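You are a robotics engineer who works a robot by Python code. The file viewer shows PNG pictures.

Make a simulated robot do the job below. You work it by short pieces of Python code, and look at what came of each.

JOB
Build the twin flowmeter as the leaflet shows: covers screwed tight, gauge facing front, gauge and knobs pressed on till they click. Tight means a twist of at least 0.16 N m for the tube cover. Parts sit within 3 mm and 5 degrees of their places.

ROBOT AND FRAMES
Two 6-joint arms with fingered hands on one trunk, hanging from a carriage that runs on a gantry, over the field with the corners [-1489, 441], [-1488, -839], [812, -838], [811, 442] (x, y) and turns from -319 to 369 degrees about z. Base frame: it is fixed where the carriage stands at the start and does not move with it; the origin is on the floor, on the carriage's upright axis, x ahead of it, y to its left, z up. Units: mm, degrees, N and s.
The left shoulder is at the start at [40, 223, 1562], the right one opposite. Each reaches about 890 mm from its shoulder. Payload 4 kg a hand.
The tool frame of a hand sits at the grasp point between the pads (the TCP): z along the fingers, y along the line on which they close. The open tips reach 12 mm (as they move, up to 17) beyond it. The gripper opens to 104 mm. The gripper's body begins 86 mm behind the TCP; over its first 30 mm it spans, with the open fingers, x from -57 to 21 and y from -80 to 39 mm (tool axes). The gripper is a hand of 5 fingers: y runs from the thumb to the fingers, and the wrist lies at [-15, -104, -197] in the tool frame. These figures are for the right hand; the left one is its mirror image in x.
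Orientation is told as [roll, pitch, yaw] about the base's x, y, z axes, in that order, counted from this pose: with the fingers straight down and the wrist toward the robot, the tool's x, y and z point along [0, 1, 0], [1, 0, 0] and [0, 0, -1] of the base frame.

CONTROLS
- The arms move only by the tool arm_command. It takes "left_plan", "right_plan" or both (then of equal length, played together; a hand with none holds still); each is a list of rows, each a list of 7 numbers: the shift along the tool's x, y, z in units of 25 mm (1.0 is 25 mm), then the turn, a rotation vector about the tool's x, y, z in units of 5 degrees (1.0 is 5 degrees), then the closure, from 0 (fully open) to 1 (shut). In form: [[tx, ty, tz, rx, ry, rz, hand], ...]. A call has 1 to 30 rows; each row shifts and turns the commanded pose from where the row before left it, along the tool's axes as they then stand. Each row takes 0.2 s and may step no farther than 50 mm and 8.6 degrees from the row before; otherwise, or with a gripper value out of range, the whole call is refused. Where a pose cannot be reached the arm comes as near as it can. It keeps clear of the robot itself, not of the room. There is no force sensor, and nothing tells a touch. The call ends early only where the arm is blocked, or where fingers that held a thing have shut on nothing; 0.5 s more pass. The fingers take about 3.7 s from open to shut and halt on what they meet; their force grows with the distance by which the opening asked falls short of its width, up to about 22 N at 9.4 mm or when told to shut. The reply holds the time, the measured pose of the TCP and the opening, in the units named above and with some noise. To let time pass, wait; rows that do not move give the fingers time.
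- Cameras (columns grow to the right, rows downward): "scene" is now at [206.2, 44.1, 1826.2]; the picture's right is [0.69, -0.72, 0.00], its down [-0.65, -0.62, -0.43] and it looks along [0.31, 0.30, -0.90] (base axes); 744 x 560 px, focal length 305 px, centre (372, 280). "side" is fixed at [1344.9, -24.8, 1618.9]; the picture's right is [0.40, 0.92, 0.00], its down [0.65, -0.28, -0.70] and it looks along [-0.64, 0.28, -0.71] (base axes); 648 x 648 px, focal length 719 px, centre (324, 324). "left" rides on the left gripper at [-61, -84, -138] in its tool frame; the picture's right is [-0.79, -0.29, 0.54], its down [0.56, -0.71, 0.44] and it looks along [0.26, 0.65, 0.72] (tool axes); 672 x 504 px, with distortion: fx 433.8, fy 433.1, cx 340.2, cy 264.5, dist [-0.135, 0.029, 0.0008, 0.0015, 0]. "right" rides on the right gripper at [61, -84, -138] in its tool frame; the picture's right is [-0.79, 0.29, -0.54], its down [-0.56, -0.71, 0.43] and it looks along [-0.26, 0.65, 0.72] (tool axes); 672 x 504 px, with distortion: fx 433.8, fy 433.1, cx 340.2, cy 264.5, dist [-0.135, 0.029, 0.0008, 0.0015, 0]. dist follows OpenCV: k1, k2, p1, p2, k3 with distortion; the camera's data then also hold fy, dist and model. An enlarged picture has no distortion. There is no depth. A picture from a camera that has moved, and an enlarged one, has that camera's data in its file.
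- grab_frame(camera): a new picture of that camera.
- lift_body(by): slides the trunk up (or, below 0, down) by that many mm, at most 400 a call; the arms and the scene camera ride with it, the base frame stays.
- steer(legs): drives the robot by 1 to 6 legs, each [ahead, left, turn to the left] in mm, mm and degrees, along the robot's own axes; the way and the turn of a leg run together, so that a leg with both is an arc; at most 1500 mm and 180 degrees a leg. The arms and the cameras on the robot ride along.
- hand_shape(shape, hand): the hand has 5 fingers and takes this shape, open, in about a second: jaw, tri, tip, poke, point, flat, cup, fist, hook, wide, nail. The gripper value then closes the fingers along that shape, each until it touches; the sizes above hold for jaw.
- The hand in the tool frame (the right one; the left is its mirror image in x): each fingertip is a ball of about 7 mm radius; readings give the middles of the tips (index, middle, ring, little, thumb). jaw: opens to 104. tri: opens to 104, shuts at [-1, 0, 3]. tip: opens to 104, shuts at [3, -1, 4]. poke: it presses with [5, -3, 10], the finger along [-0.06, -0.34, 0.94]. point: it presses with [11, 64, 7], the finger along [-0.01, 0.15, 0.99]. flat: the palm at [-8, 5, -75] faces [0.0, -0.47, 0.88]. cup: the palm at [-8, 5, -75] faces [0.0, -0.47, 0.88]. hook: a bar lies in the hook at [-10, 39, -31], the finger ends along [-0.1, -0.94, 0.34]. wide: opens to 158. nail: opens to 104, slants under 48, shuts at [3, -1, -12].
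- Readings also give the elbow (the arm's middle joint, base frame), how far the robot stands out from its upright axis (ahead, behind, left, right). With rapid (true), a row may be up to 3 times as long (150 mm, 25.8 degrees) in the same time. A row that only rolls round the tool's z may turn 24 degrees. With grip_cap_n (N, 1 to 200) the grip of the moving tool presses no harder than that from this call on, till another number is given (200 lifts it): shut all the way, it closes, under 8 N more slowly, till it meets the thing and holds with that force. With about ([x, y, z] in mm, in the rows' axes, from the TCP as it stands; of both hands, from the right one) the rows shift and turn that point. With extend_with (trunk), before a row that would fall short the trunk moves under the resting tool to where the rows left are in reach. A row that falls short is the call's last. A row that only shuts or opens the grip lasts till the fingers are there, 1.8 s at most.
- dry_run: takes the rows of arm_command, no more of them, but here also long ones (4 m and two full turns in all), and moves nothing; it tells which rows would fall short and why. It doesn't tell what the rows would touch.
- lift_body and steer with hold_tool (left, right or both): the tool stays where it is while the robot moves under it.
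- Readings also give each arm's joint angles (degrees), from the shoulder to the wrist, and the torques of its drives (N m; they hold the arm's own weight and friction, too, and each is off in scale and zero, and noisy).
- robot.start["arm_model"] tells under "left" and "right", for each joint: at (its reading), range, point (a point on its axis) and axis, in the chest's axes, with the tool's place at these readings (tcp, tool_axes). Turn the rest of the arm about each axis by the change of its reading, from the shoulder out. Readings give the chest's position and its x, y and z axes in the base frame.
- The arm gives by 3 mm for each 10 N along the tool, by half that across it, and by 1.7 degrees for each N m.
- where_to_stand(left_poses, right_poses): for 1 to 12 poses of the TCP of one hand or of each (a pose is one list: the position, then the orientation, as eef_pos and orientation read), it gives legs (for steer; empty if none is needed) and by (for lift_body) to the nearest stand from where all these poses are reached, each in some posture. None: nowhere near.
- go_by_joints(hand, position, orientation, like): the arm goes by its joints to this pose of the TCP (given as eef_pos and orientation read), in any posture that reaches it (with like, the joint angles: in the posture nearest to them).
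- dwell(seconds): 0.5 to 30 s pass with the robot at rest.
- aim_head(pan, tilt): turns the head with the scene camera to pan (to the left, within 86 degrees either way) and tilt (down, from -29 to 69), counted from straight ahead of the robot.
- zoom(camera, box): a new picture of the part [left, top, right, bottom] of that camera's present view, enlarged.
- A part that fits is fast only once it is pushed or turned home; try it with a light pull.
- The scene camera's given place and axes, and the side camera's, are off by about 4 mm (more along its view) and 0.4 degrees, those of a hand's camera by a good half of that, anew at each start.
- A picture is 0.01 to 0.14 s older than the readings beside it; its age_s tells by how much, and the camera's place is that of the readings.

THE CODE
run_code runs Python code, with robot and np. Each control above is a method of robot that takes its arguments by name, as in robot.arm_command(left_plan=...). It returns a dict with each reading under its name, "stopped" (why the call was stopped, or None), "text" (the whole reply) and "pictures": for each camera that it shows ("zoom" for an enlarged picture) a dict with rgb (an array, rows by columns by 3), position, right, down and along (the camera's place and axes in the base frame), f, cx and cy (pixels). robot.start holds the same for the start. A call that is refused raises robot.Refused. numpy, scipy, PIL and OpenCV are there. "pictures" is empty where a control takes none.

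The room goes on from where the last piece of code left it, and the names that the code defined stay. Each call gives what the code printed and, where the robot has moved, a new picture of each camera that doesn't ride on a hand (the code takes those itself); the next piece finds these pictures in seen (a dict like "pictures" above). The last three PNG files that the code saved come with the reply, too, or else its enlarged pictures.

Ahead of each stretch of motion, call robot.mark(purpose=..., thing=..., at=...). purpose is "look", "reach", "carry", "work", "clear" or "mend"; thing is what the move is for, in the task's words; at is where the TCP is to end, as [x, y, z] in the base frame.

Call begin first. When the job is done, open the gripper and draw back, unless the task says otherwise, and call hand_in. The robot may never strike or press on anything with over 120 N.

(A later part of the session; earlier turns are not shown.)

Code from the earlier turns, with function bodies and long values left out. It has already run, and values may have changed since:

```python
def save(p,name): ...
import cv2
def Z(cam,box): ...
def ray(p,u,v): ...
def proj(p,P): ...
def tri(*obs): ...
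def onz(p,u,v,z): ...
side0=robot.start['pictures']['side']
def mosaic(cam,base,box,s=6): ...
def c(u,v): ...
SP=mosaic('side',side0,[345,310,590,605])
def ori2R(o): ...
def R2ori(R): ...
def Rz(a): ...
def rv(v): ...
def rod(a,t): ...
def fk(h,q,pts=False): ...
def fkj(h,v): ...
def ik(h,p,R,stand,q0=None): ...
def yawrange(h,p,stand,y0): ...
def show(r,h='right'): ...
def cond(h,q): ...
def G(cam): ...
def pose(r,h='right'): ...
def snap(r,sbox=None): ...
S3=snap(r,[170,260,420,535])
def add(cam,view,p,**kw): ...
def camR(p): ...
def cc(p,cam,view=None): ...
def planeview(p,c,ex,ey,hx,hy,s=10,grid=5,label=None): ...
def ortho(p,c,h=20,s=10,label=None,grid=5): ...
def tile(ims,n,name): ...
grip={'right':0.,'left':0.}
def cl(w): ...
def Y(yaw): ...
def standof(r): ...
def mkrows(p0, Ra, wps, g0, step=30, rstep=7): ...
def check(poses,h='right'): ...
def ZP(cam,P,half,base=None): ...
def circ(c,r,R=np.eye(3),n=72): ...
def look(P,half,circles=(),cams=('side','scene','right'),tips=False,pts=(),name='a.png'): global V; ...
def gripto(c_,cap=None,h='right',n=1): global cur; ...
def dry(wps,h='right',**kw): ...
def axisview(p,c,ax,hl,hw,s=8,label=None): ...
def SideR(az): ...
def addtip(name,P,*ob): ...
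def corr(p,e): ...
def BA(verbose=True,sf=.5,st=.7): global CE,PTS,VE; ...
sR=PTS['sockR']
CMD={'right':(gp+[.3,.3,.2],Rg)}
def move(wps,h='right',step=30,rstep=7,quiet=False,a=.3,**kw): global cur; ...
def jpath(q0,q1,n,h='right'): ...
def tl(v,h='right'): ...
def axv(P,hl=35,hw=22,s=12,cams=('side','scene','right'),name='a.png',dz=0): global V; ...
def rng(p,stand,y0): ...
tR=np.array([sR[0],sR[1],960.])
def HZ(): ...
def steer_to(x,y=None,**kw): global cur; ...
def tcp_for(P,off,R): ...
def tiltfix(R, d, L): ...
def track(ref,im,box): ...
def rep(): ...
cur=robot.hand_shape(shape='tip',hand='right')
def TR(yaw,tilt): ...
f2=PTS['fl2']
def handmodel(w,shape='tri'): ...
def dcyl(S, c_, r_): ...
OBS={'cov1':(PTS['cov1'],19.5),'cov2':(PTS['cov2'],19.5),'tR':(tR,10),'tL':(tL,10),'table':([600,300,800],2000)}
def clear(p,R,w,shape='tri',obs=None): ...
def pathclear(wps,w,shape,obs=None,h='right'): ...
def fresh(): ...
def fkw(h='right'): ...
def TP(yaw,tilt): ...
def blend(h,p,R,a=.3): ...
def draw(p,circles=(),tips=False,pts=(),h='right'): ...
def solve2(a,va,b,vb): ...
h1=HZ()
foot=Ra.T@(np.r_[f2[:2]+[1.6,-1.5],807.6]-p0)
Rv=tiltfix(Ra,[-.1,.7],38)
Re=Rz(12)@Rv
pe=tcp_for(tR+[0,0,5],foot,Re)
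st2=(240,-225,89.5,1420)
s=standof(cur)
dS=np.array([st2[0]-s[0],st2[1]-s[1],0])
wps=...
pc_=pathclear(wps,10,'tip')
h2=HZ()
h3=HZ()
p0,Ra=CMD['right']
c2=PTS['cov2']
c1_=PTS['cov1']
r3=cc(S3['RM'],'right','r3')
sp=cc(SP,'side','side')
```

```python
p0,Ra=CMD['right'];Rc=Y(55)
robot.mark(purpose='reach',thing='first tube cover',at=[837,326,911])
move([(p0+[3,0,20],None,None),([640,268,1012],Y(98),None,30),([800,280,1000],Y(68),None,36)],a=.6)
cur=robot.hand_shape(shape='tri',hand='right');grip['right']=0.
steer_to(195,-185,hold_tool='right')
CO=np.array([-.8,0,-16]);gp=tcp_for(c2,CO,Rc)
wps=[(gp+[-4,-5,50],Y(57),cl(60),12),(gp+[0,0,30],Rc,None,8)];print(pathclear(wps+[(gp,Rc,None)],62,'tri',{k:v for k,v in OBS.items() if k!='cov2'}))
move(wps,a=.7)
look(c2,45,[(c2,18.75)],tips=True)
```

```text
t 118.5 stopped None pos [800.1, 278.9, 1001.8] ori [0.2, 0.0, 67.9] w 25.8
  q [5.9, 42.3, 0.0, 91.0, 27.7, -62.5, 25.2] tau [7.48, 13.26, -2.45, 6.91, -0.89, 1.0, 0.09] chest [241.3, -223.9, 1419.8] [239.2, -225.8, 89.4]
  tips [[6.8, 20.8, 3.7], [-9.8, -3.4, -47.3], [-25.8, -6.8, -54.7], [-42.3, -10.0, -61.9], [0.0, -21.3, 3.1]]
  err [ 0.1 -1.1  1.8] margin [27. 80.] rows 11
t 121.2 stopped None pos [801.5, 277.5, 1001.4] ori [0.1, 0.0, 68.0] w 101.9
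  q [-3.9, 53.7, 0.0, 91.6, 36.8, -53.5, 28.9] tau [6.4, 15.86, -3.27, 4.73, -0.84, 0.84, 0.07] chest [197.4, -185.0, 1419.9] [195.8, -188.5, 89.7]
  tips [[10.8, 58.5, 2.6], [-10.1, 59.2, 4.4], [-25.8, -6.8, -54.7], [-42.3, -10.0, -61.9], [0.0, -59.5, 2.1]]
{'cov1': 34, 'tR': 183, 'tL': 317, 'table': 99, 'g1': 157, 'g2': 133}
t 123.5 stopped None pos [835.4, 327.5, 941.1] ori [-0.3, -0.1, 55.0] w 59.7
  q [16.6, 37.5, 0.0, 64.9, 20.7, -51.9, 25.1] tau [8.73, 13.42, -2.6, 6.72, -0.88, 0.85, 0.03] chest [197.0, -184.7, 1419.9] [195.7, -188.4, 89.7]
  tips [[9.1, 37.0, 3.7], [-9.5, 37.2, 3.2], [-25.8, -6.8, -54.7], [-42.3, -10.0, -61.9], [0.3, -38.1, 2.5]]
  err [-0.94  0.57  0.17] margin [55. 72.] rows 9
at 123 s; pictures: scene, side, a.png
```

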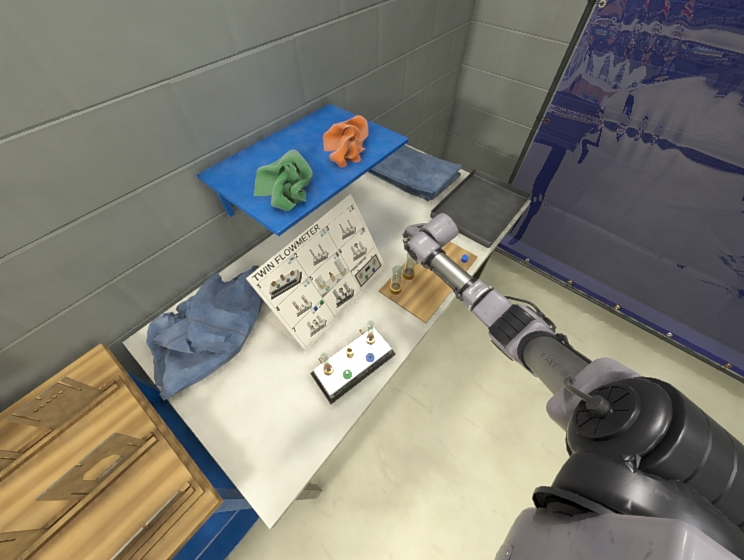

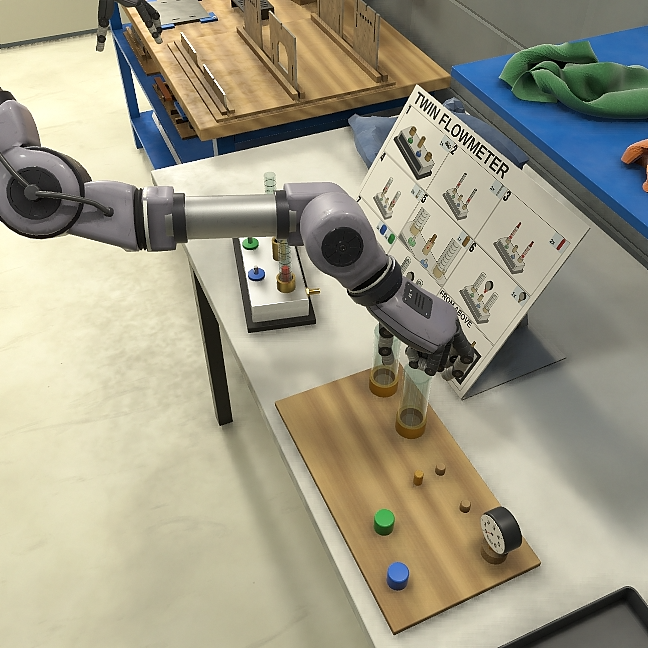

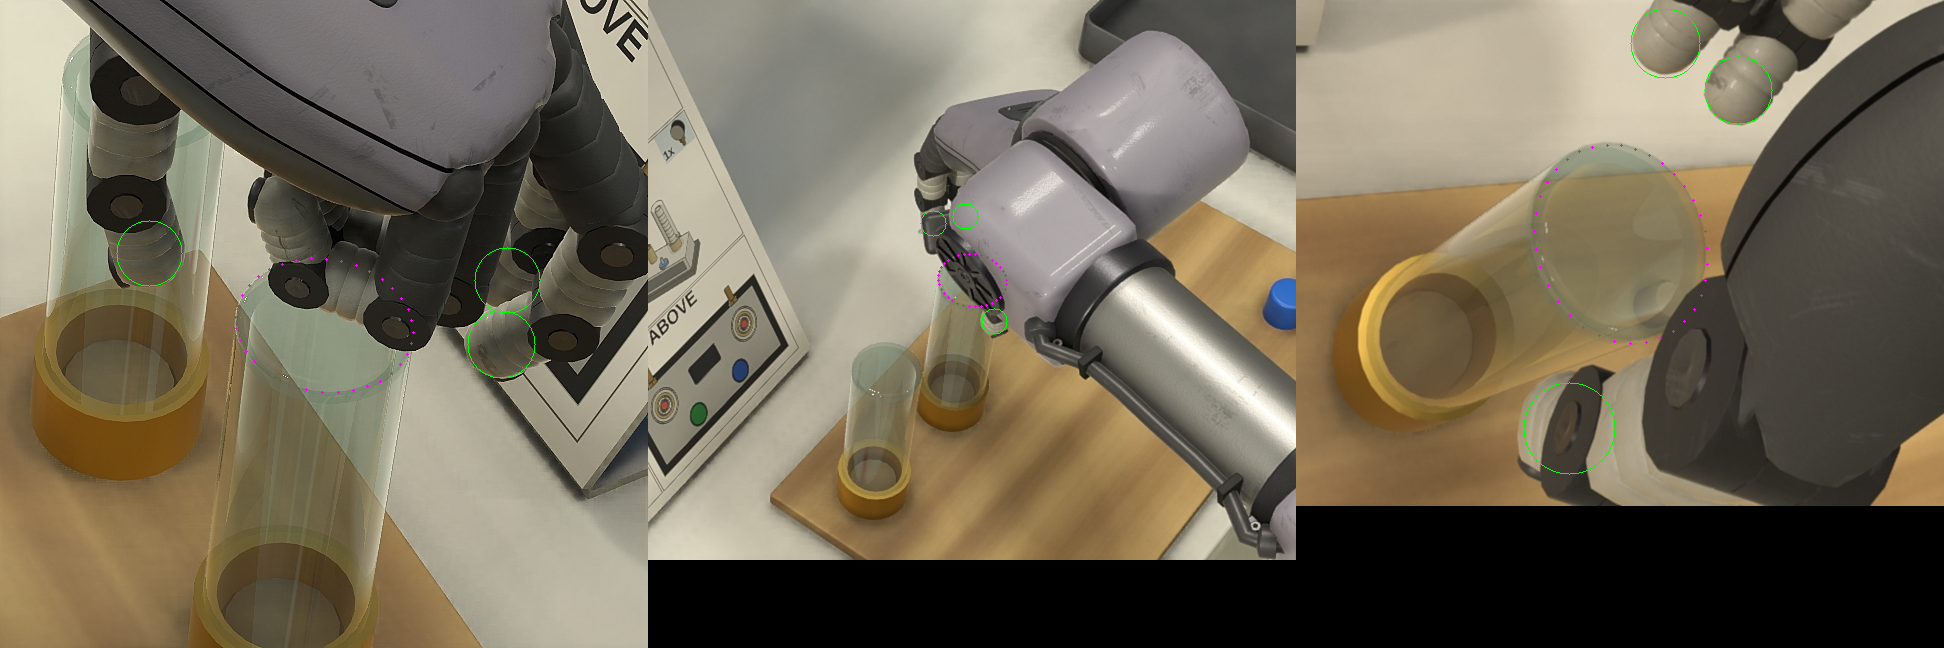

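```python
move([(gp,Rc,cl(54),10)],a=.5)
p,R=fresh();print('cover in tool',R.T@(c2-p))
def HZ(): return Z('right',[180,255,460,465])
h0=HZ()
gripto(cl(24),7);h1=HZ()
robot.mark(purpose='carry',thing='first tube cover',at=[542,259,955])
move([(CMD['right'][0]+[0,0,7],None,None,2.4)],a=0);h2=HZ()
tile([h0['rgb'][:,:660],h1['rgb'][:,:660],h2['rgb'][:,:660]],3,'b.png')
axv(c2,60,30,7,dz=-55)
```

```text
t 124.6 stopped None pos [836.7, 327.2, 911.1] ori [0.2, -0.1, 55.0] w 54.1
  q [18.3, 35.3, 0.0, 58.2, 20.2, -46.6, 22.8] tau [8.65, 13.07, -2.32, 7.27, -0.91, 0.96, 0.06] chest [197.1, -184.8, 1419.9] [195.7, -188.4, 89.7]
  tips [[8.9, 33.6, 3.6], [-9.8, 34.5, 3.9], [-25.8, -6.8, -54.7], [-42.3, -10.0, -61.9], [0.7, -34.6, 3.0]]
  err [0.36 0.27 0.17] margin [56. 70.] rows 4
cover in tool [ -0.89  -0.54 -15.1 ]
t 125.9 stopped None pos [836.8, 327.2, 911.2] ori [0.2, -0.2, 55.1] w 31.0
  q [18.2, 35.3, 0.0, 58.3, 20.2, -46.6, 22.8] tau [9.2, 13.78, -2.64, 6.46, -0.81, 0.66, 0.07] chest [197.1, -184.7, 1420.0] [195.7, -188.4, 89.7]
  tips [[6.5, 21.9, 4.5], [-9.6, 22.3, 3.7], [-26.0, -6.7, -60.6], [-42.1, -10.2, -65.7], [0.6, -23.6, 2.8]]
t 127.0 stopped None pos [836.7, 328.1, 918.8] ori [0.2, -0.1, 55.1] w 31.4
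  q [17.8, 35.9, 0.0, 59.7, 20.5, -47.7, 23.3] tau [9.43, 14.93, -2.57, 6.36, -0.82, 0.95, 0.14] chest [196.9, -184.8, 1419.9] [195.7, -188.4, 89.7]
  tips [[6.5, 21.9, 4.5], [-9.6, 22.3, 3.7], [-27.5, -4.9, -65.1], [-43.7, -8.0, -70.5], [0.6, -23.6, 2.8]]
  err [0.23 0.95 0.55] margin [57. 70.] rows 3
side right= [0.57 0.82] elev 51
scene right= [ 0.47 -0.88] elev 52
right right= [ 0.33 -0.94] elev 61
at 127 s; pictures: scene, side, b.png, a.png
```

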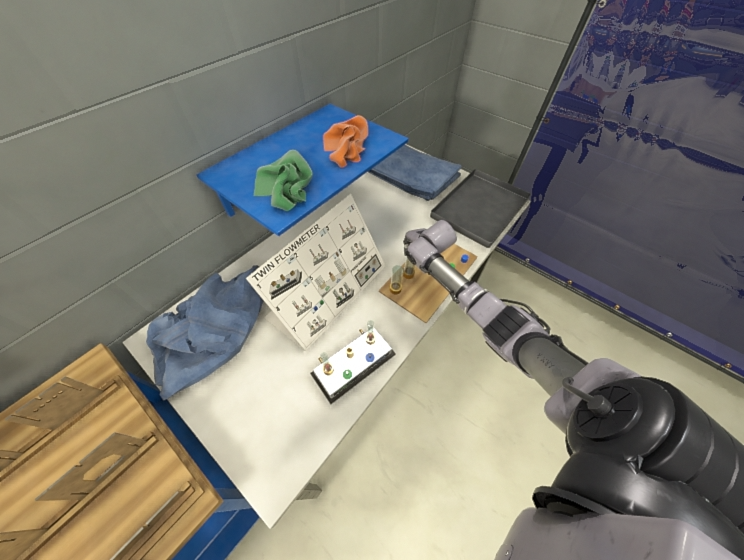

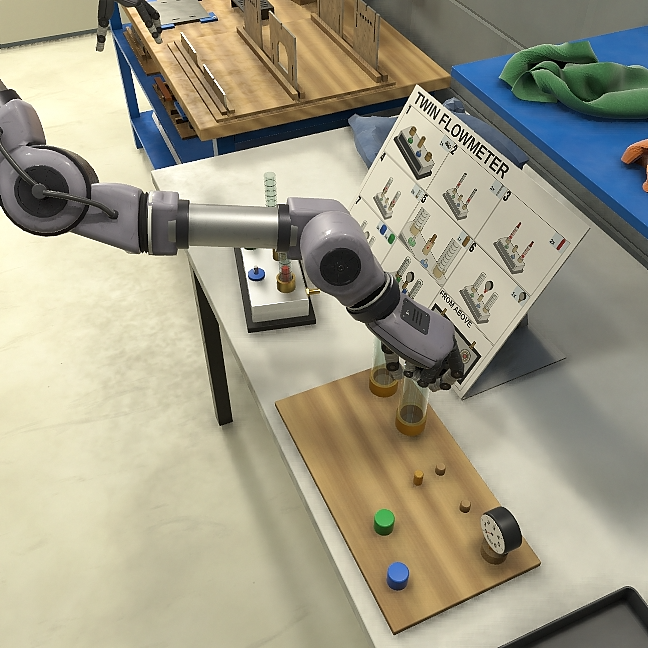

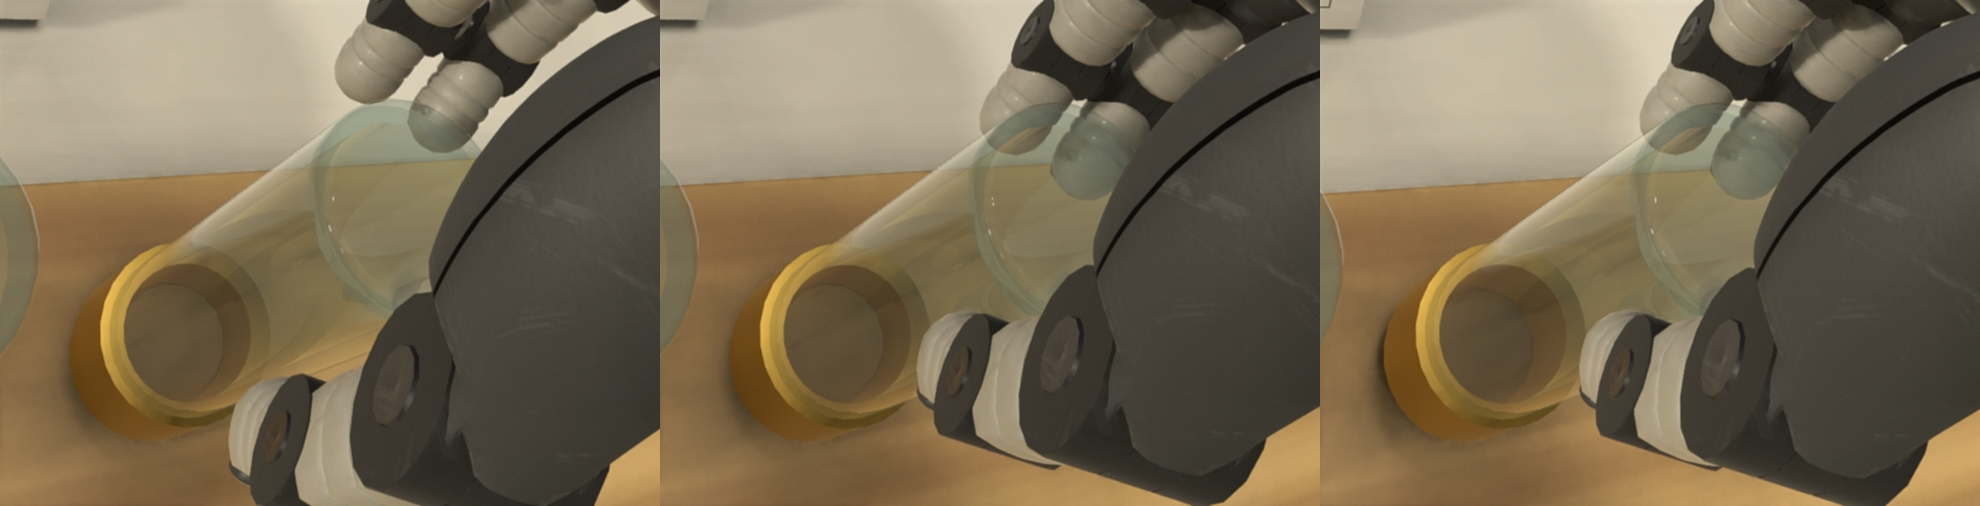

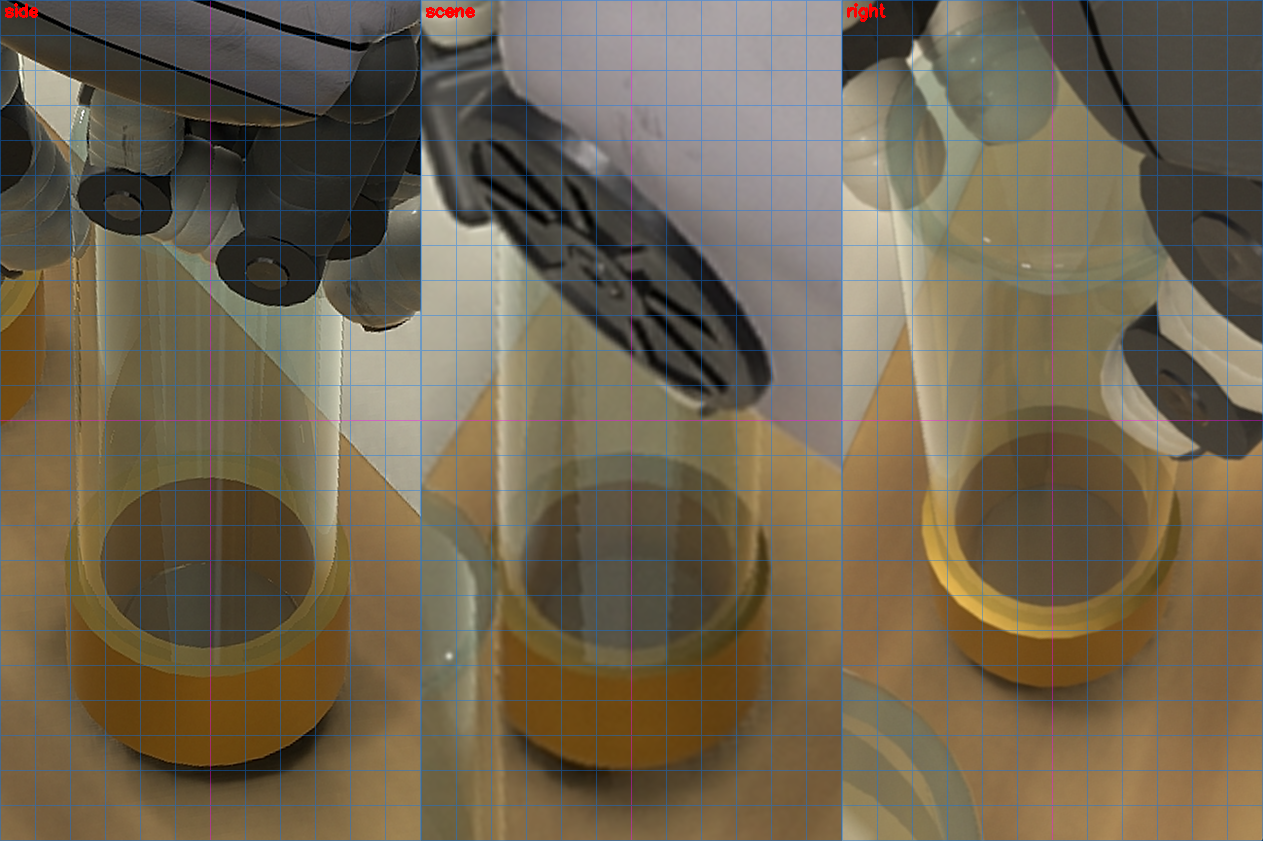

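```python
p0,Ra=CMD['right'];foot=np.array([-.7,-.8,101.3]);pe=tcp_for(tR+[0,0,9],foot,Y(150))
wps=[(p0+[0,0,16],None,None,8),(p0+[-6,-22,45],Y(62),None,20),(p0+[-40,-56,80],Y(76),None,30),([700,262,1045],Y(104),None,30),([600,260,1078],Y(134),None,28),(pe+[10,0,5],Y(147),None,20),(pe,Y(150),None,6)]
move(wps,rstep=8,a=.5);h3=HZ();tile([h2['rgb'],h3['rgb']],2,'b.png')
axv(tR,65,30,7,dz=35)
```

```text
t 131.3 stopped None pos [542.4, 259.1, 1072.1] ori [0.1, -0.3, 150.0] w 31.8
  q [7.2, 44.6, 0.0, 115.6, 73.6, -85.4, -36.6] tau [8.0, 10.59, -2.12, 5.87, -0.19, 0.67, -0.03] chest [197.1, -184.9, 1419.9] [195.7, -188.4, 89.7]
  tips [[7.0, 22.4, 4.0], [-9.6, 22.3, 3.7], [-26.8, -4.1, -65.5], [-42.5, -6.5, -70.4], [0.9, -24.2, 3.8]]
  err [1.68 0.   0.8 ] margin [28. 33.] rows 19
side right= [0.33 0.94] elev 36
scene right= [ 0.64 -0.77] elev 62
right right= [0.91 0.41] elev 65
at 131 s; pictures: scene, side, b.png, a.png
```

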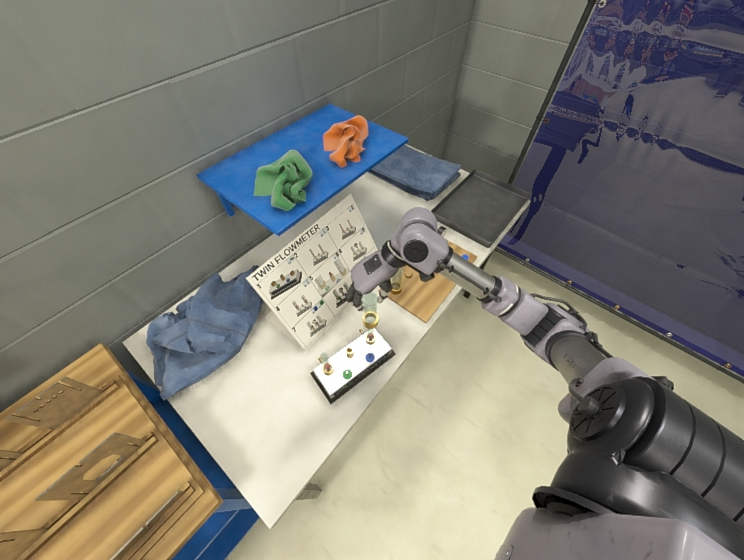

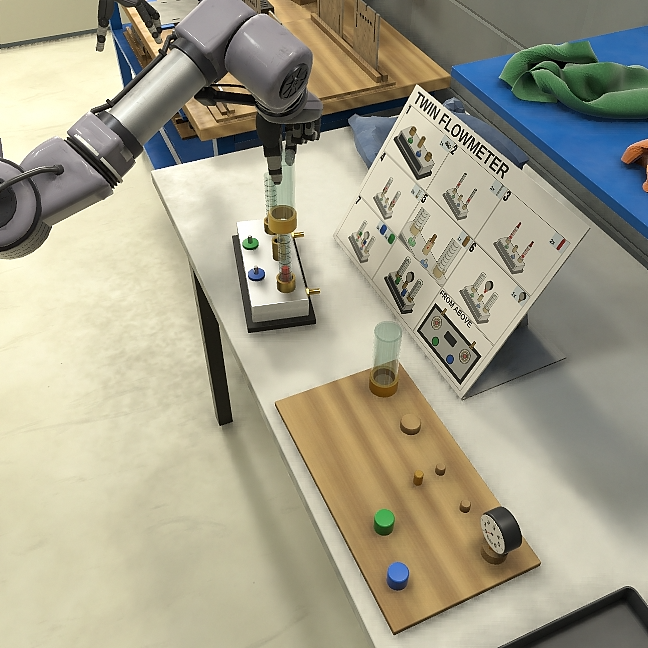

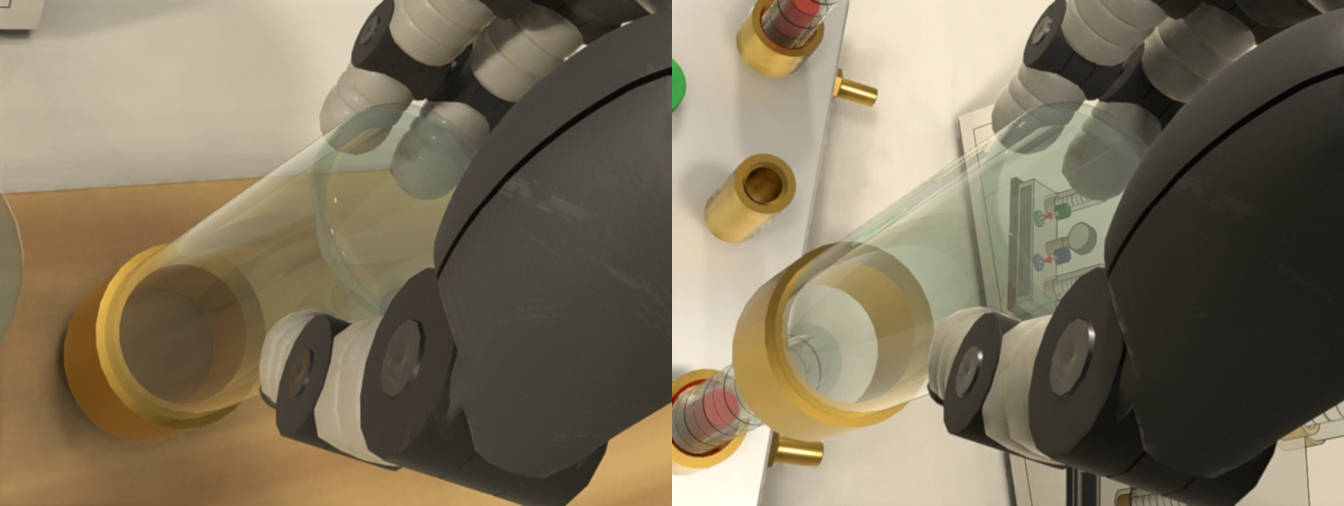

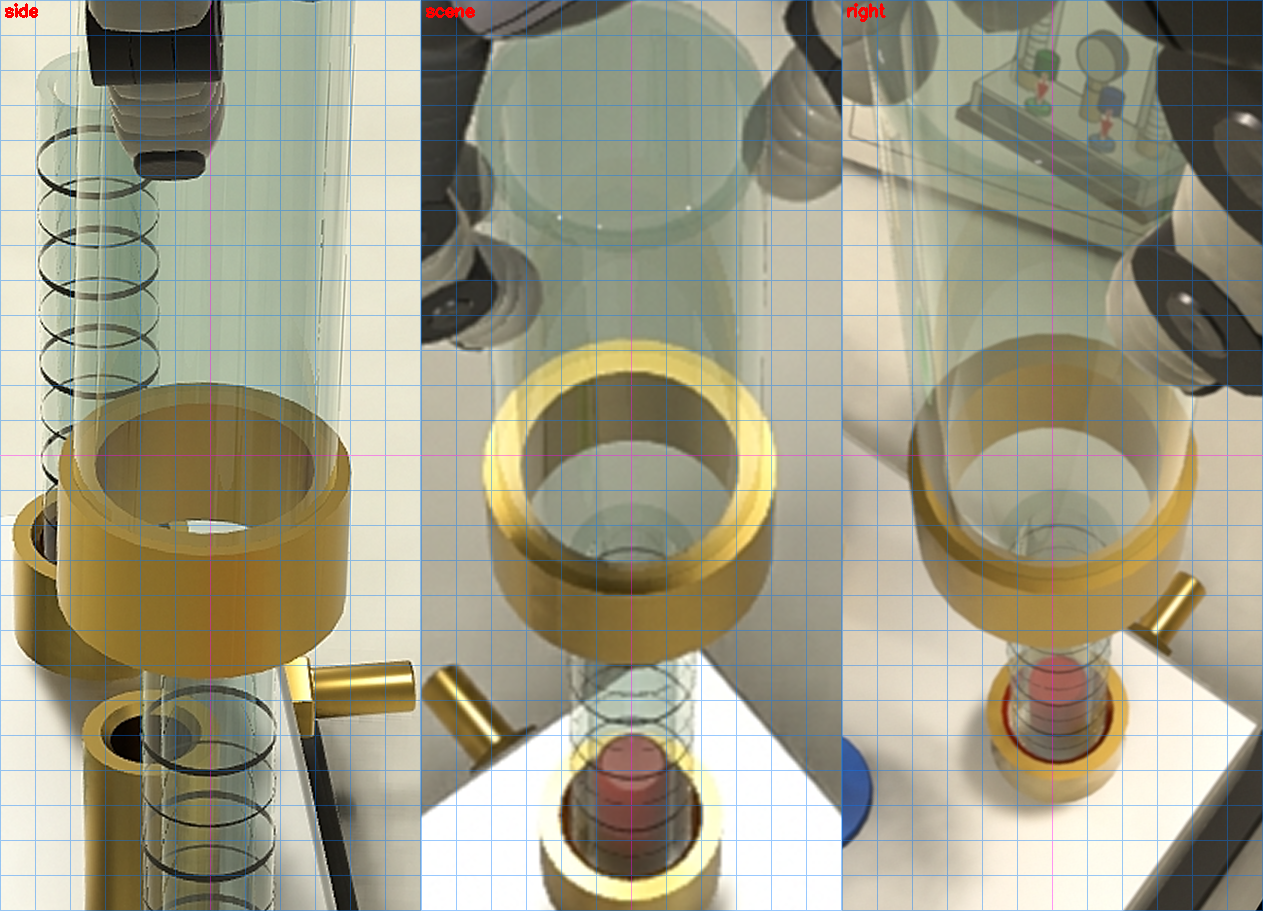

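```python
p0,Ra=CMD['right'];Rv=tiltfix(Ra,1.8*np.array([.33,.94]),100)
foot=Ra.T@(np.r_[tR[:2]+[-.8,-.9],p0[2]-101.3]-p0);print(foot)
Re=Rz(30)@Rv;pe=tcp_for(sR+[0,0,7],foot,Re)
move([(tcp_for(tR+[0,0,-10],foot,Rv),Rv,None,10),(pe+[0,0,8],Re,None,12),(pe,Re,None,4)],a=.3)
axv(sR,40,26,12,dz=12)
```

```text
[  1.03  -0.36 101.3 ]
t 133.7 stopped None pos [541.0, 256.0, 979.0] ori [-0.7, -0.5, 180.1] w 31.5
  q [14.3, 30.4, 0.0, 94.7, 69.7, -102.7, -77.5] tau [8.74, 8.77, -2.73, 6.61, 0.09, 0.22, 0.06] chest [197.1, -184.8, 1419.9] [195.7, -188.4, 89.7]
  tips [[7.6, 22.8, 3.9], [-9.6, 22.3, 3.7], [-26.8, -4.1, -65.5], [-42.5, -6.5, -70.4], [-1.2, -23.6, 2.9]]
  err [-1.   -2.64  0.91] margin [12. 64.] rows 10
side right= [0.33 0.94] elev 41
scene right= [ 0.64 -0.77] elev 65
right right= [0.6 0.8] elev 66
at 134 s; pictures: scene, side, a.png
```

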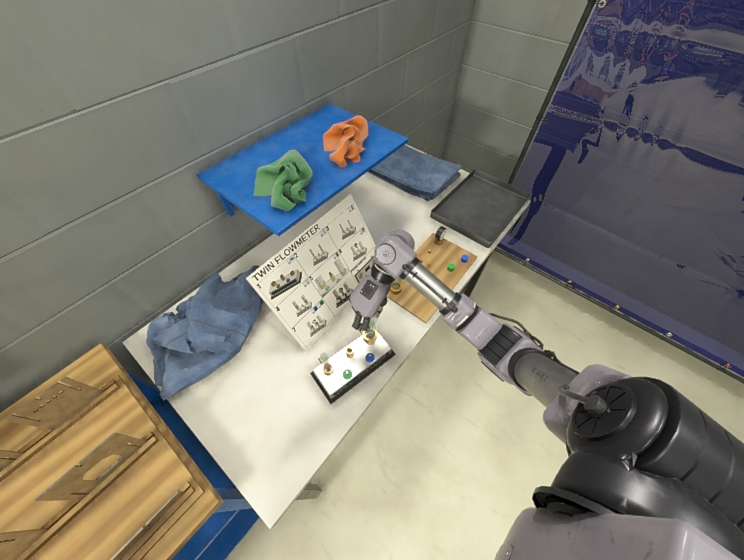

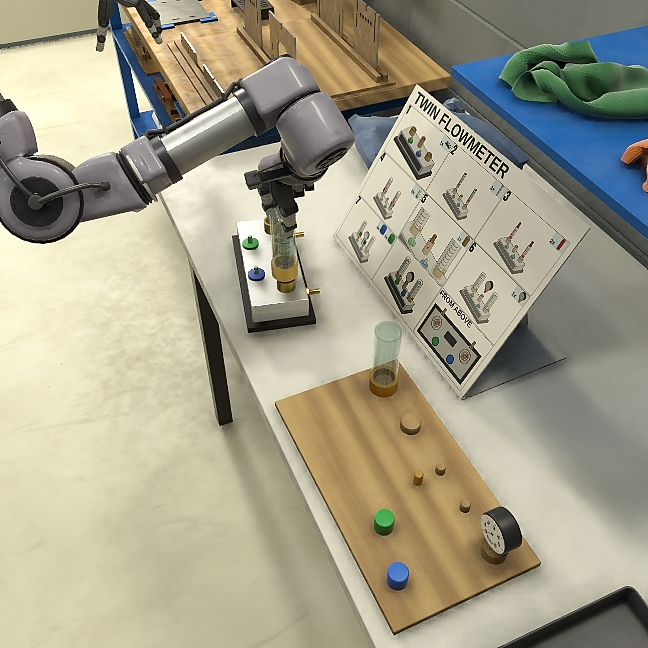

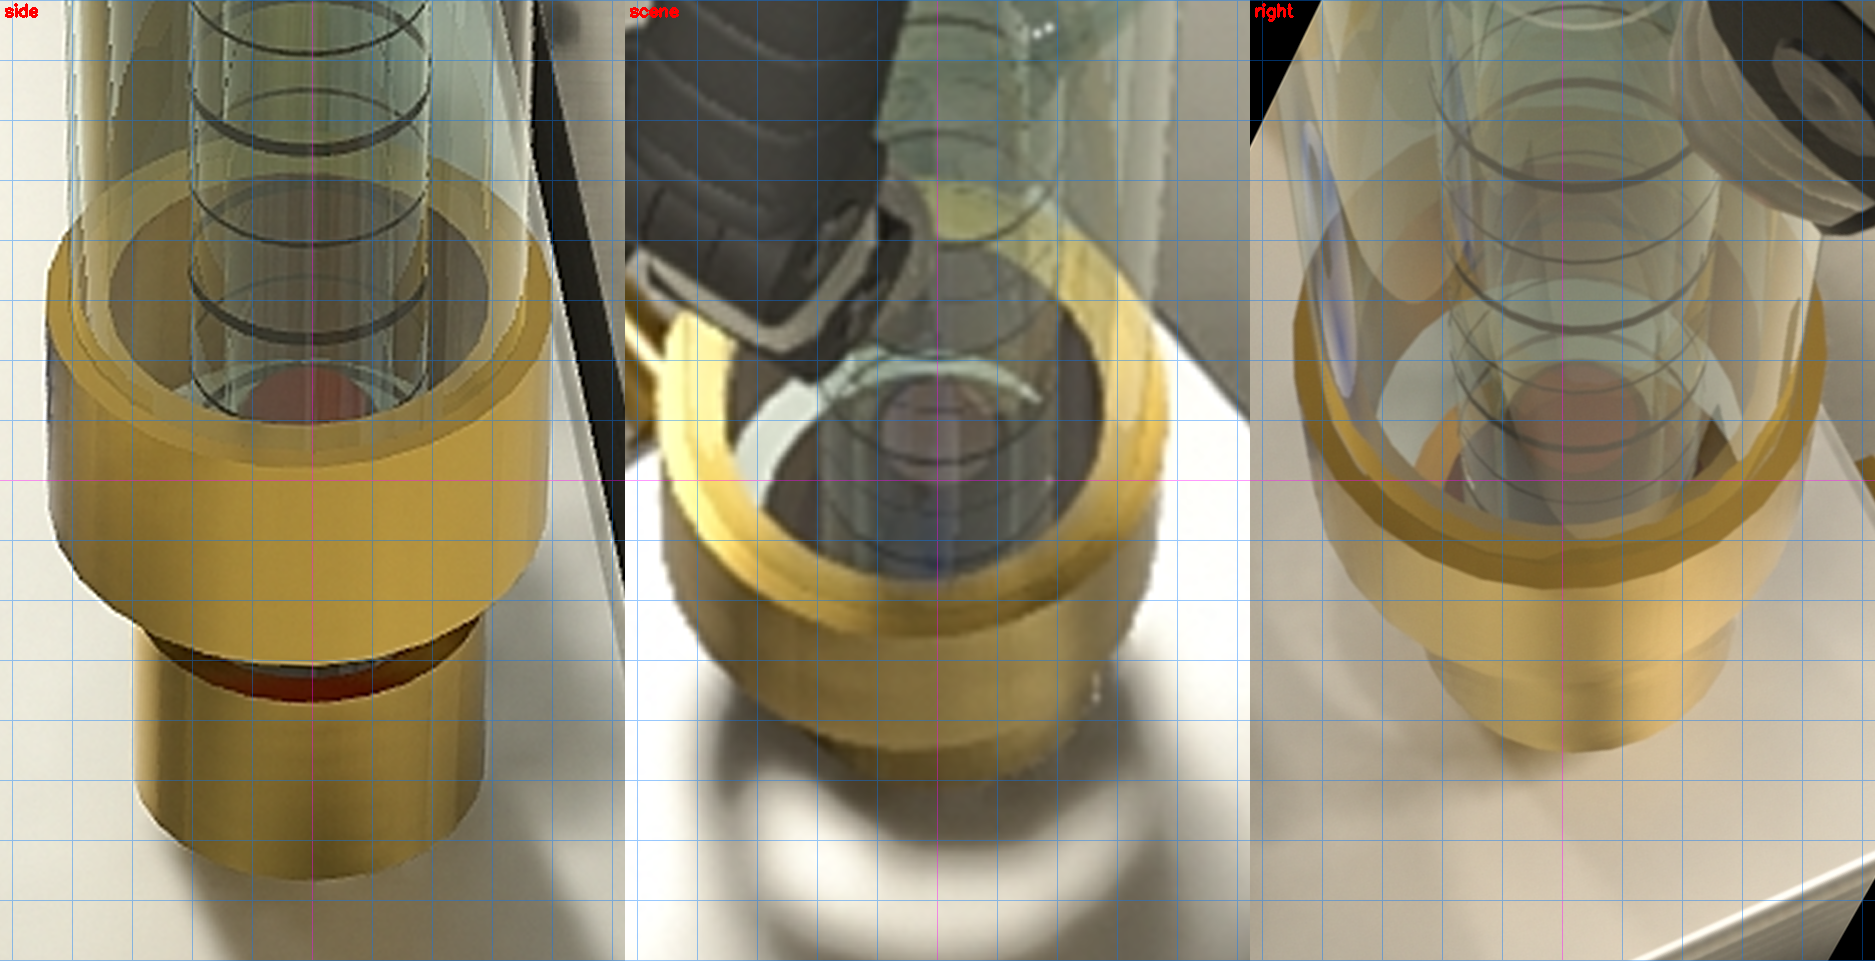

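```python
p0,Ra=CMD['right']
move([(p0+[3.2,0,-5],None,None,1.6)],a=0)
axv(sR,40,26,12,dz=12)
```

```text
t 134.7 stopped None pos [544.3, 257.5, 974.5] ori [-0.7, -0.5, 180.0] w 32.0
  q [14.5, 30.3, 0.0, 93.5, 69.4, -102.4, -78.5] tau [9.5, 8.62, -2.5, 7.25, 0.14, 0.26, 0.01] chest [197.0, -184.8, 1419.9] [195.7, -188.4, 89.7]
  tips [[8.3, 22.8, 4.3], [-9.6, 22.3, 3.7], [-26.8, -4.1, -65.5], [-42.5, -6.5, -70.4], [0.8, -24.5, 3.6]]
  err [-0.54 -0.96  1.15] margin [12. 86.] rows 4
side right= [0.33 0.94] elev 41
scene right= [ 0.64 -0.77] elev 65
right right= [0.59 0.81] elev 65
at 135 s; pictures: scene, side, a.png
```

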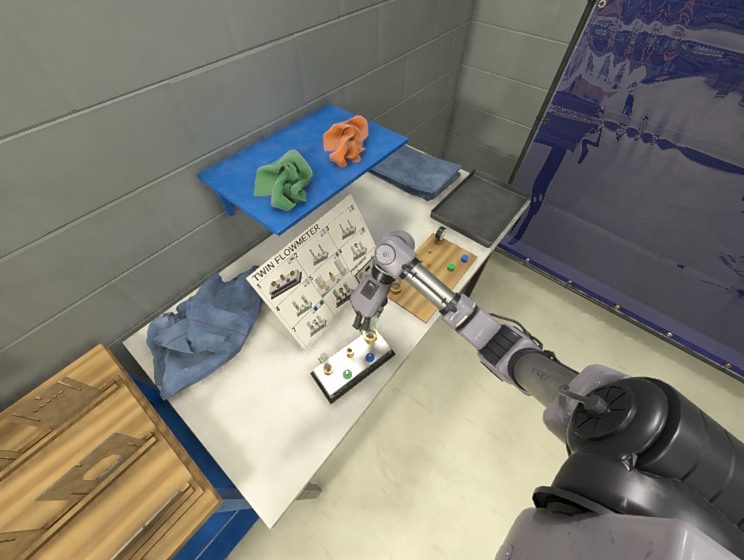

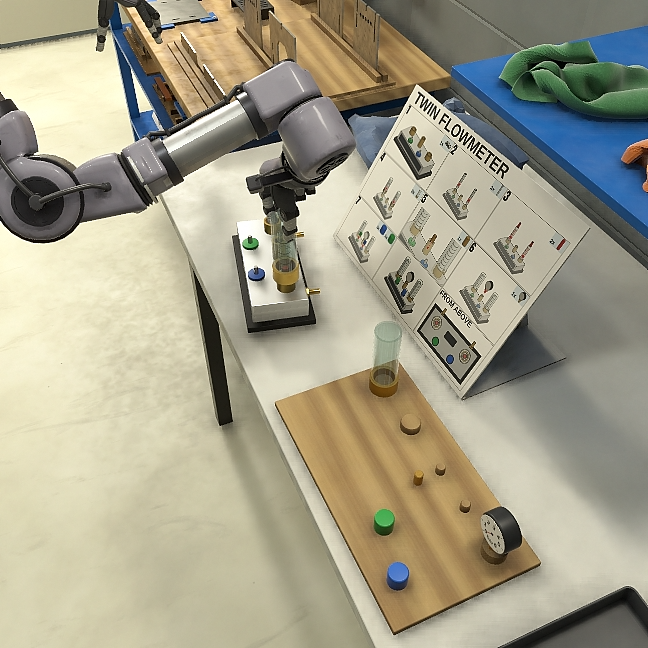

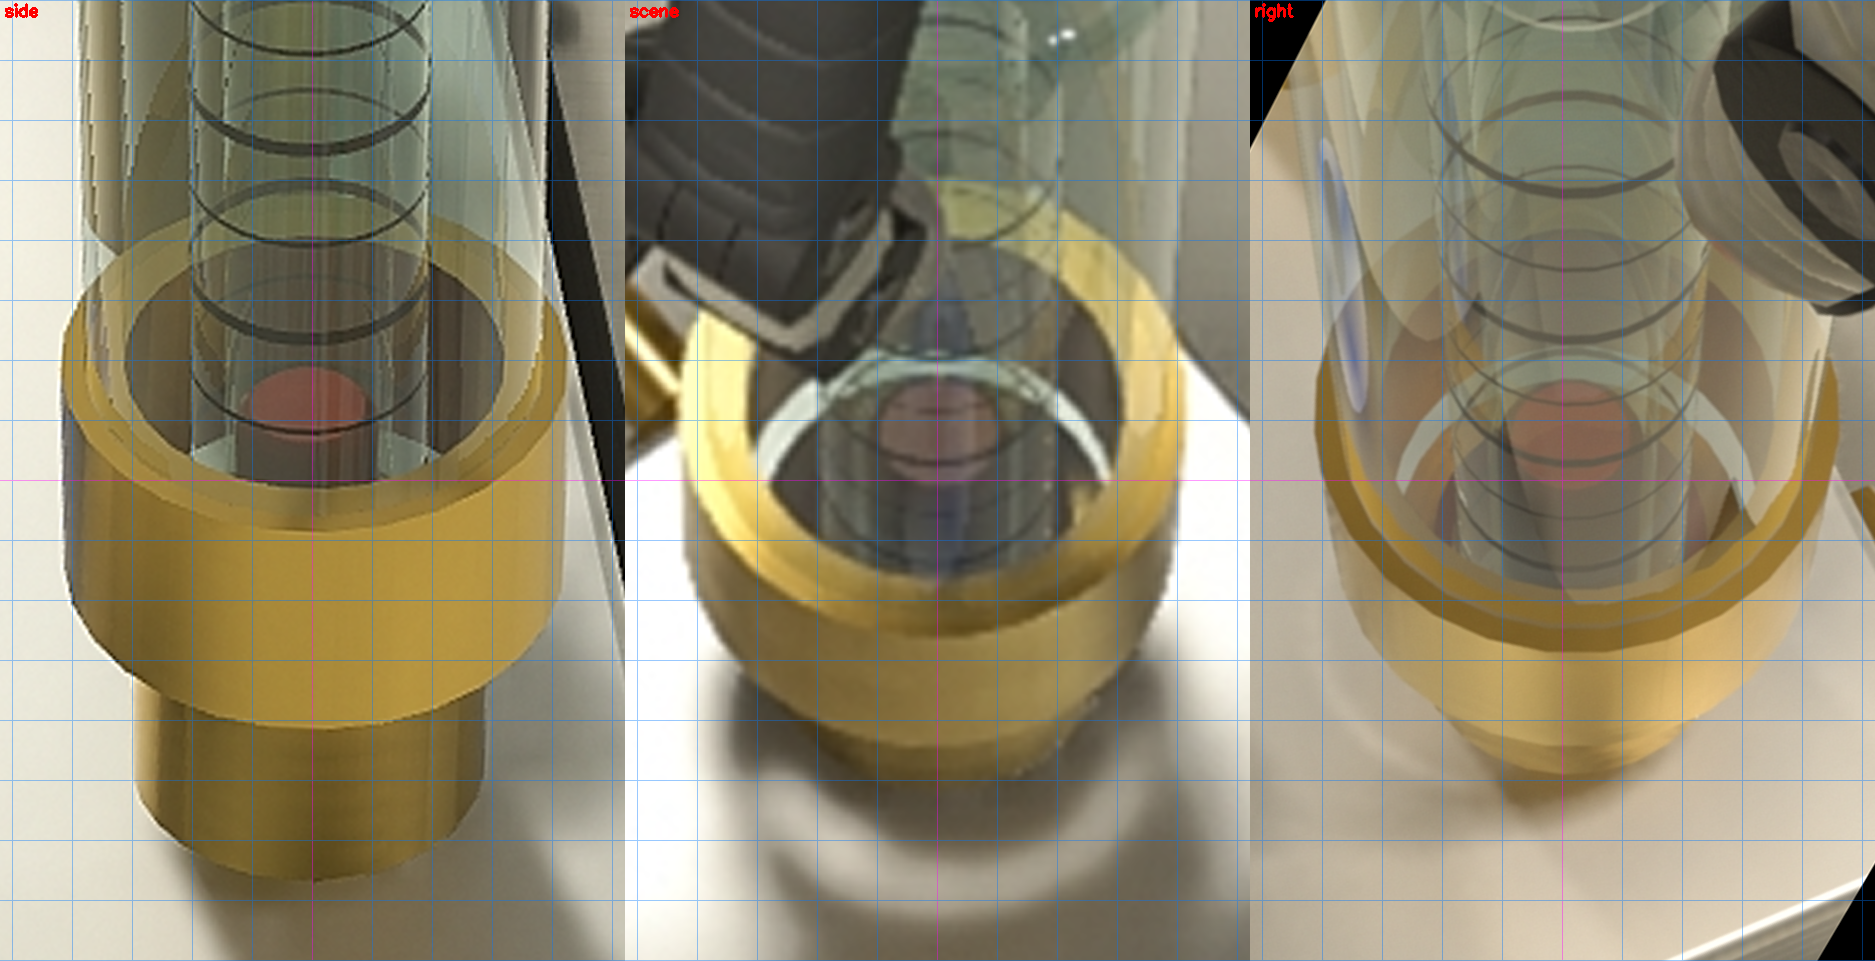

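```python
def nutz(c_,zg):
    # height of the nut's lower front edge from the side camera
    p=ZP('side',np.r_[c_[:2],865],40,base=side0);d=p['position']-c_;az=np.arctan2(d[1],d[0]);g=cv2.GaussianBlur(p['rgb'].astype(np.float32),(0,0),1)
    zs=np.arange(zg-7,zg+7,.1);prof=[]
    t=az+np.radians(np.r_[-70:71:2])
    for z in zs:
        uv=proj(p,np.c_[c_[0]+21*np.cos(t),c_[1]+21*np.sin(t),np.full(len(t),z)]).astype(np.float32)
        prof.append(cv2.remap(g,uv[None,:,0],uv[None,:,1],cv2.INTER_LINEAR)[0])
    e=np.sqrt(np.linalg.norm(np.gradient(np.array(prof),axis=0),axis=2)).mean(1);return round(float(zs[e.argmax()]),1)
z0=nutz(sR,872);print(z0);p0,Ra=CMD['right'];p0=p0+[.25,-.3,0]
for d in (7,12,16,20):
    move([(p0-[0,0,d],None,None,2.4)],a=0,quiet=True);z=nutz(sR,z0-d+2)
    print(d,'nut',z,'lag',round(z-(z0-d),1),cur['right_eef_pos'],cur['right_joint torques'],cur['right_gripper_width'])
    if z-(z0-d)>1.5:break
axv(sR,40,26,12,dz=5)
```

```text
873.0
7 nut 864.7 lag -1.3 [545.1, 256.8, 966.3] [9.47, 8.97, -2.33, 7.54, 0.18, 0.12, -0.03] 32.0
12 nut 859.9 lag -1.1 [544.9, 258.7, 961.2] [8.75, 8.73, -2.98, 6.62, 0.09, 0.33, 0.0] 32.0
16 nut 856.7 lag -0.3 [544.6, 257.9, 957.8] [9.44, 9.44, -2.36, 6.27, -0.38, 0.05, 0.06] 32.7
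20 nut 856.7 lag 3.7 [545.1, 257.3, 957.0] [8.21, 9.65, -2.58, 4.3, -0.88, 0.4, -0.11] 32.2
side right= [0.33 0.94] elev 41
scene right= [ 0.64 -0.77] elev 66
right right= [0.59 0.81] elev 64
at 138 s; pictures: scene, side, a.png
```

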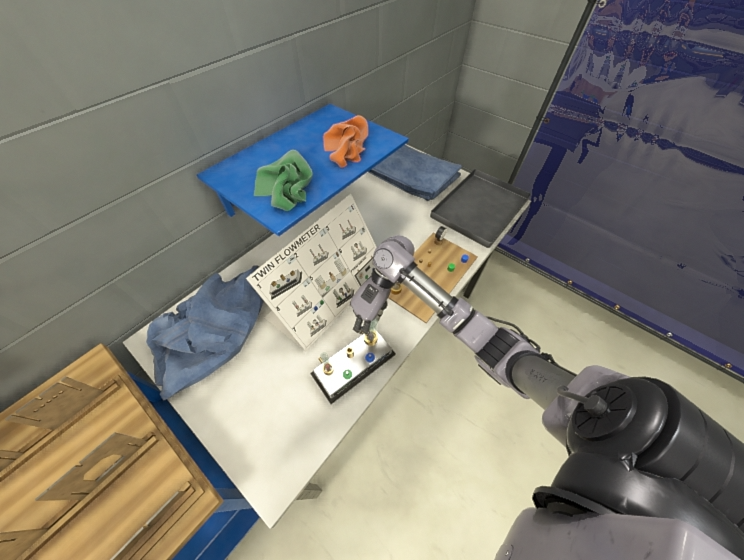

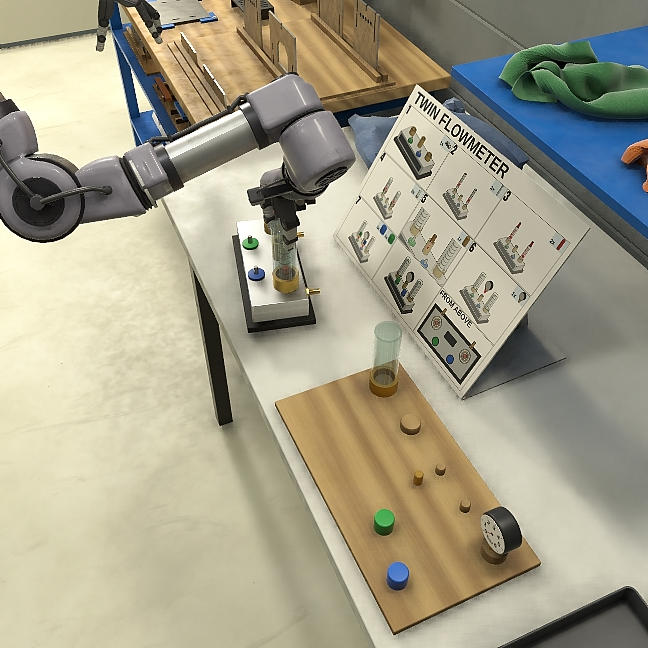

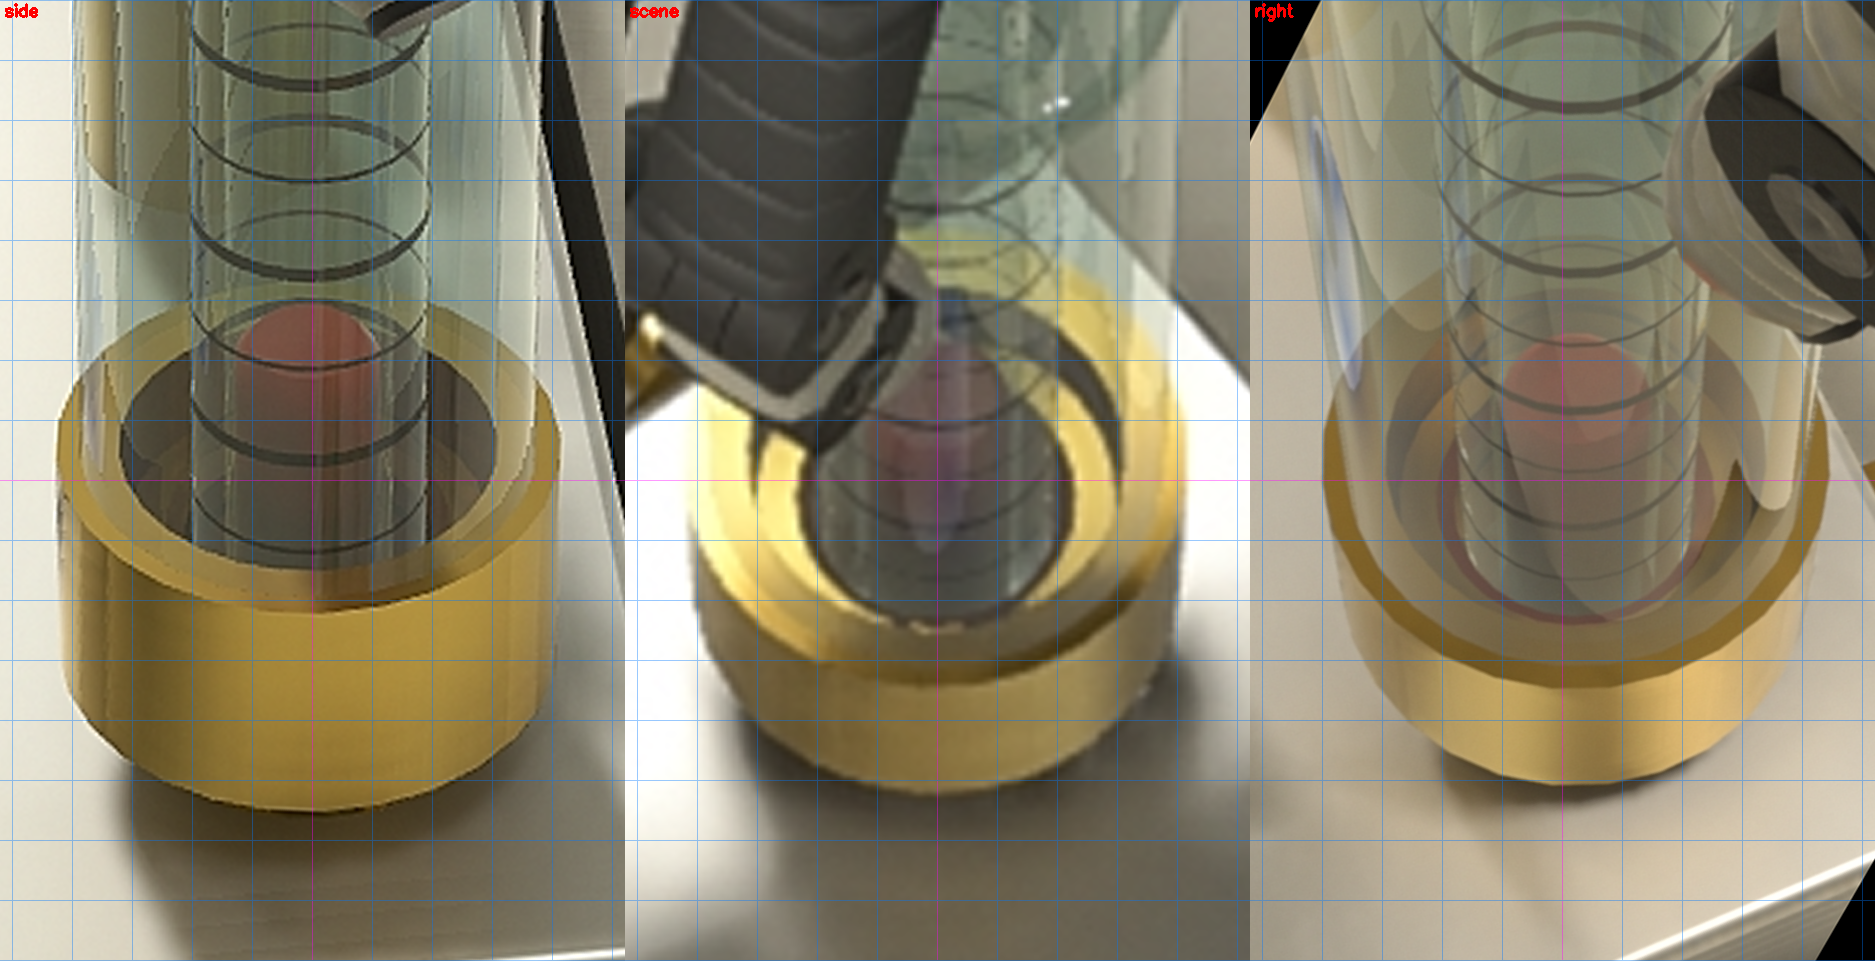

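```python
ct=np.r_[sR[:2],856.7+117]
look(ct-[0,0,10],40,[(ct,18.75),(tR,9.7)],tips=True)
p,R=fresh();print(p,R2ori(R),R.T@(ct-p),fkw(),CMD['right'][0],R2ori(CMD['right'][1]),cur['right_fingertips'])
h4=HZ();tile([h3['rgb'],h4['rgb']],2,'b.png')
```

```text
[543.48 259.62 955.31] [  -0.84   -0.54 -179.88] [  0.05   1.89 -18.38] [545.07 257.55 957.28] [545.09 258.16 953.35] [  -0.88   -0.39 -179.97] [[7.6, 22.4, 3.3], [-10.6, 23.9, 3.8], [-26.8, -4.1, -65.5], [-42.5, -6.5, -70.4], [0.9, -21.8, 2.7]]
at 138 s; pictures: a.png, b.png
```

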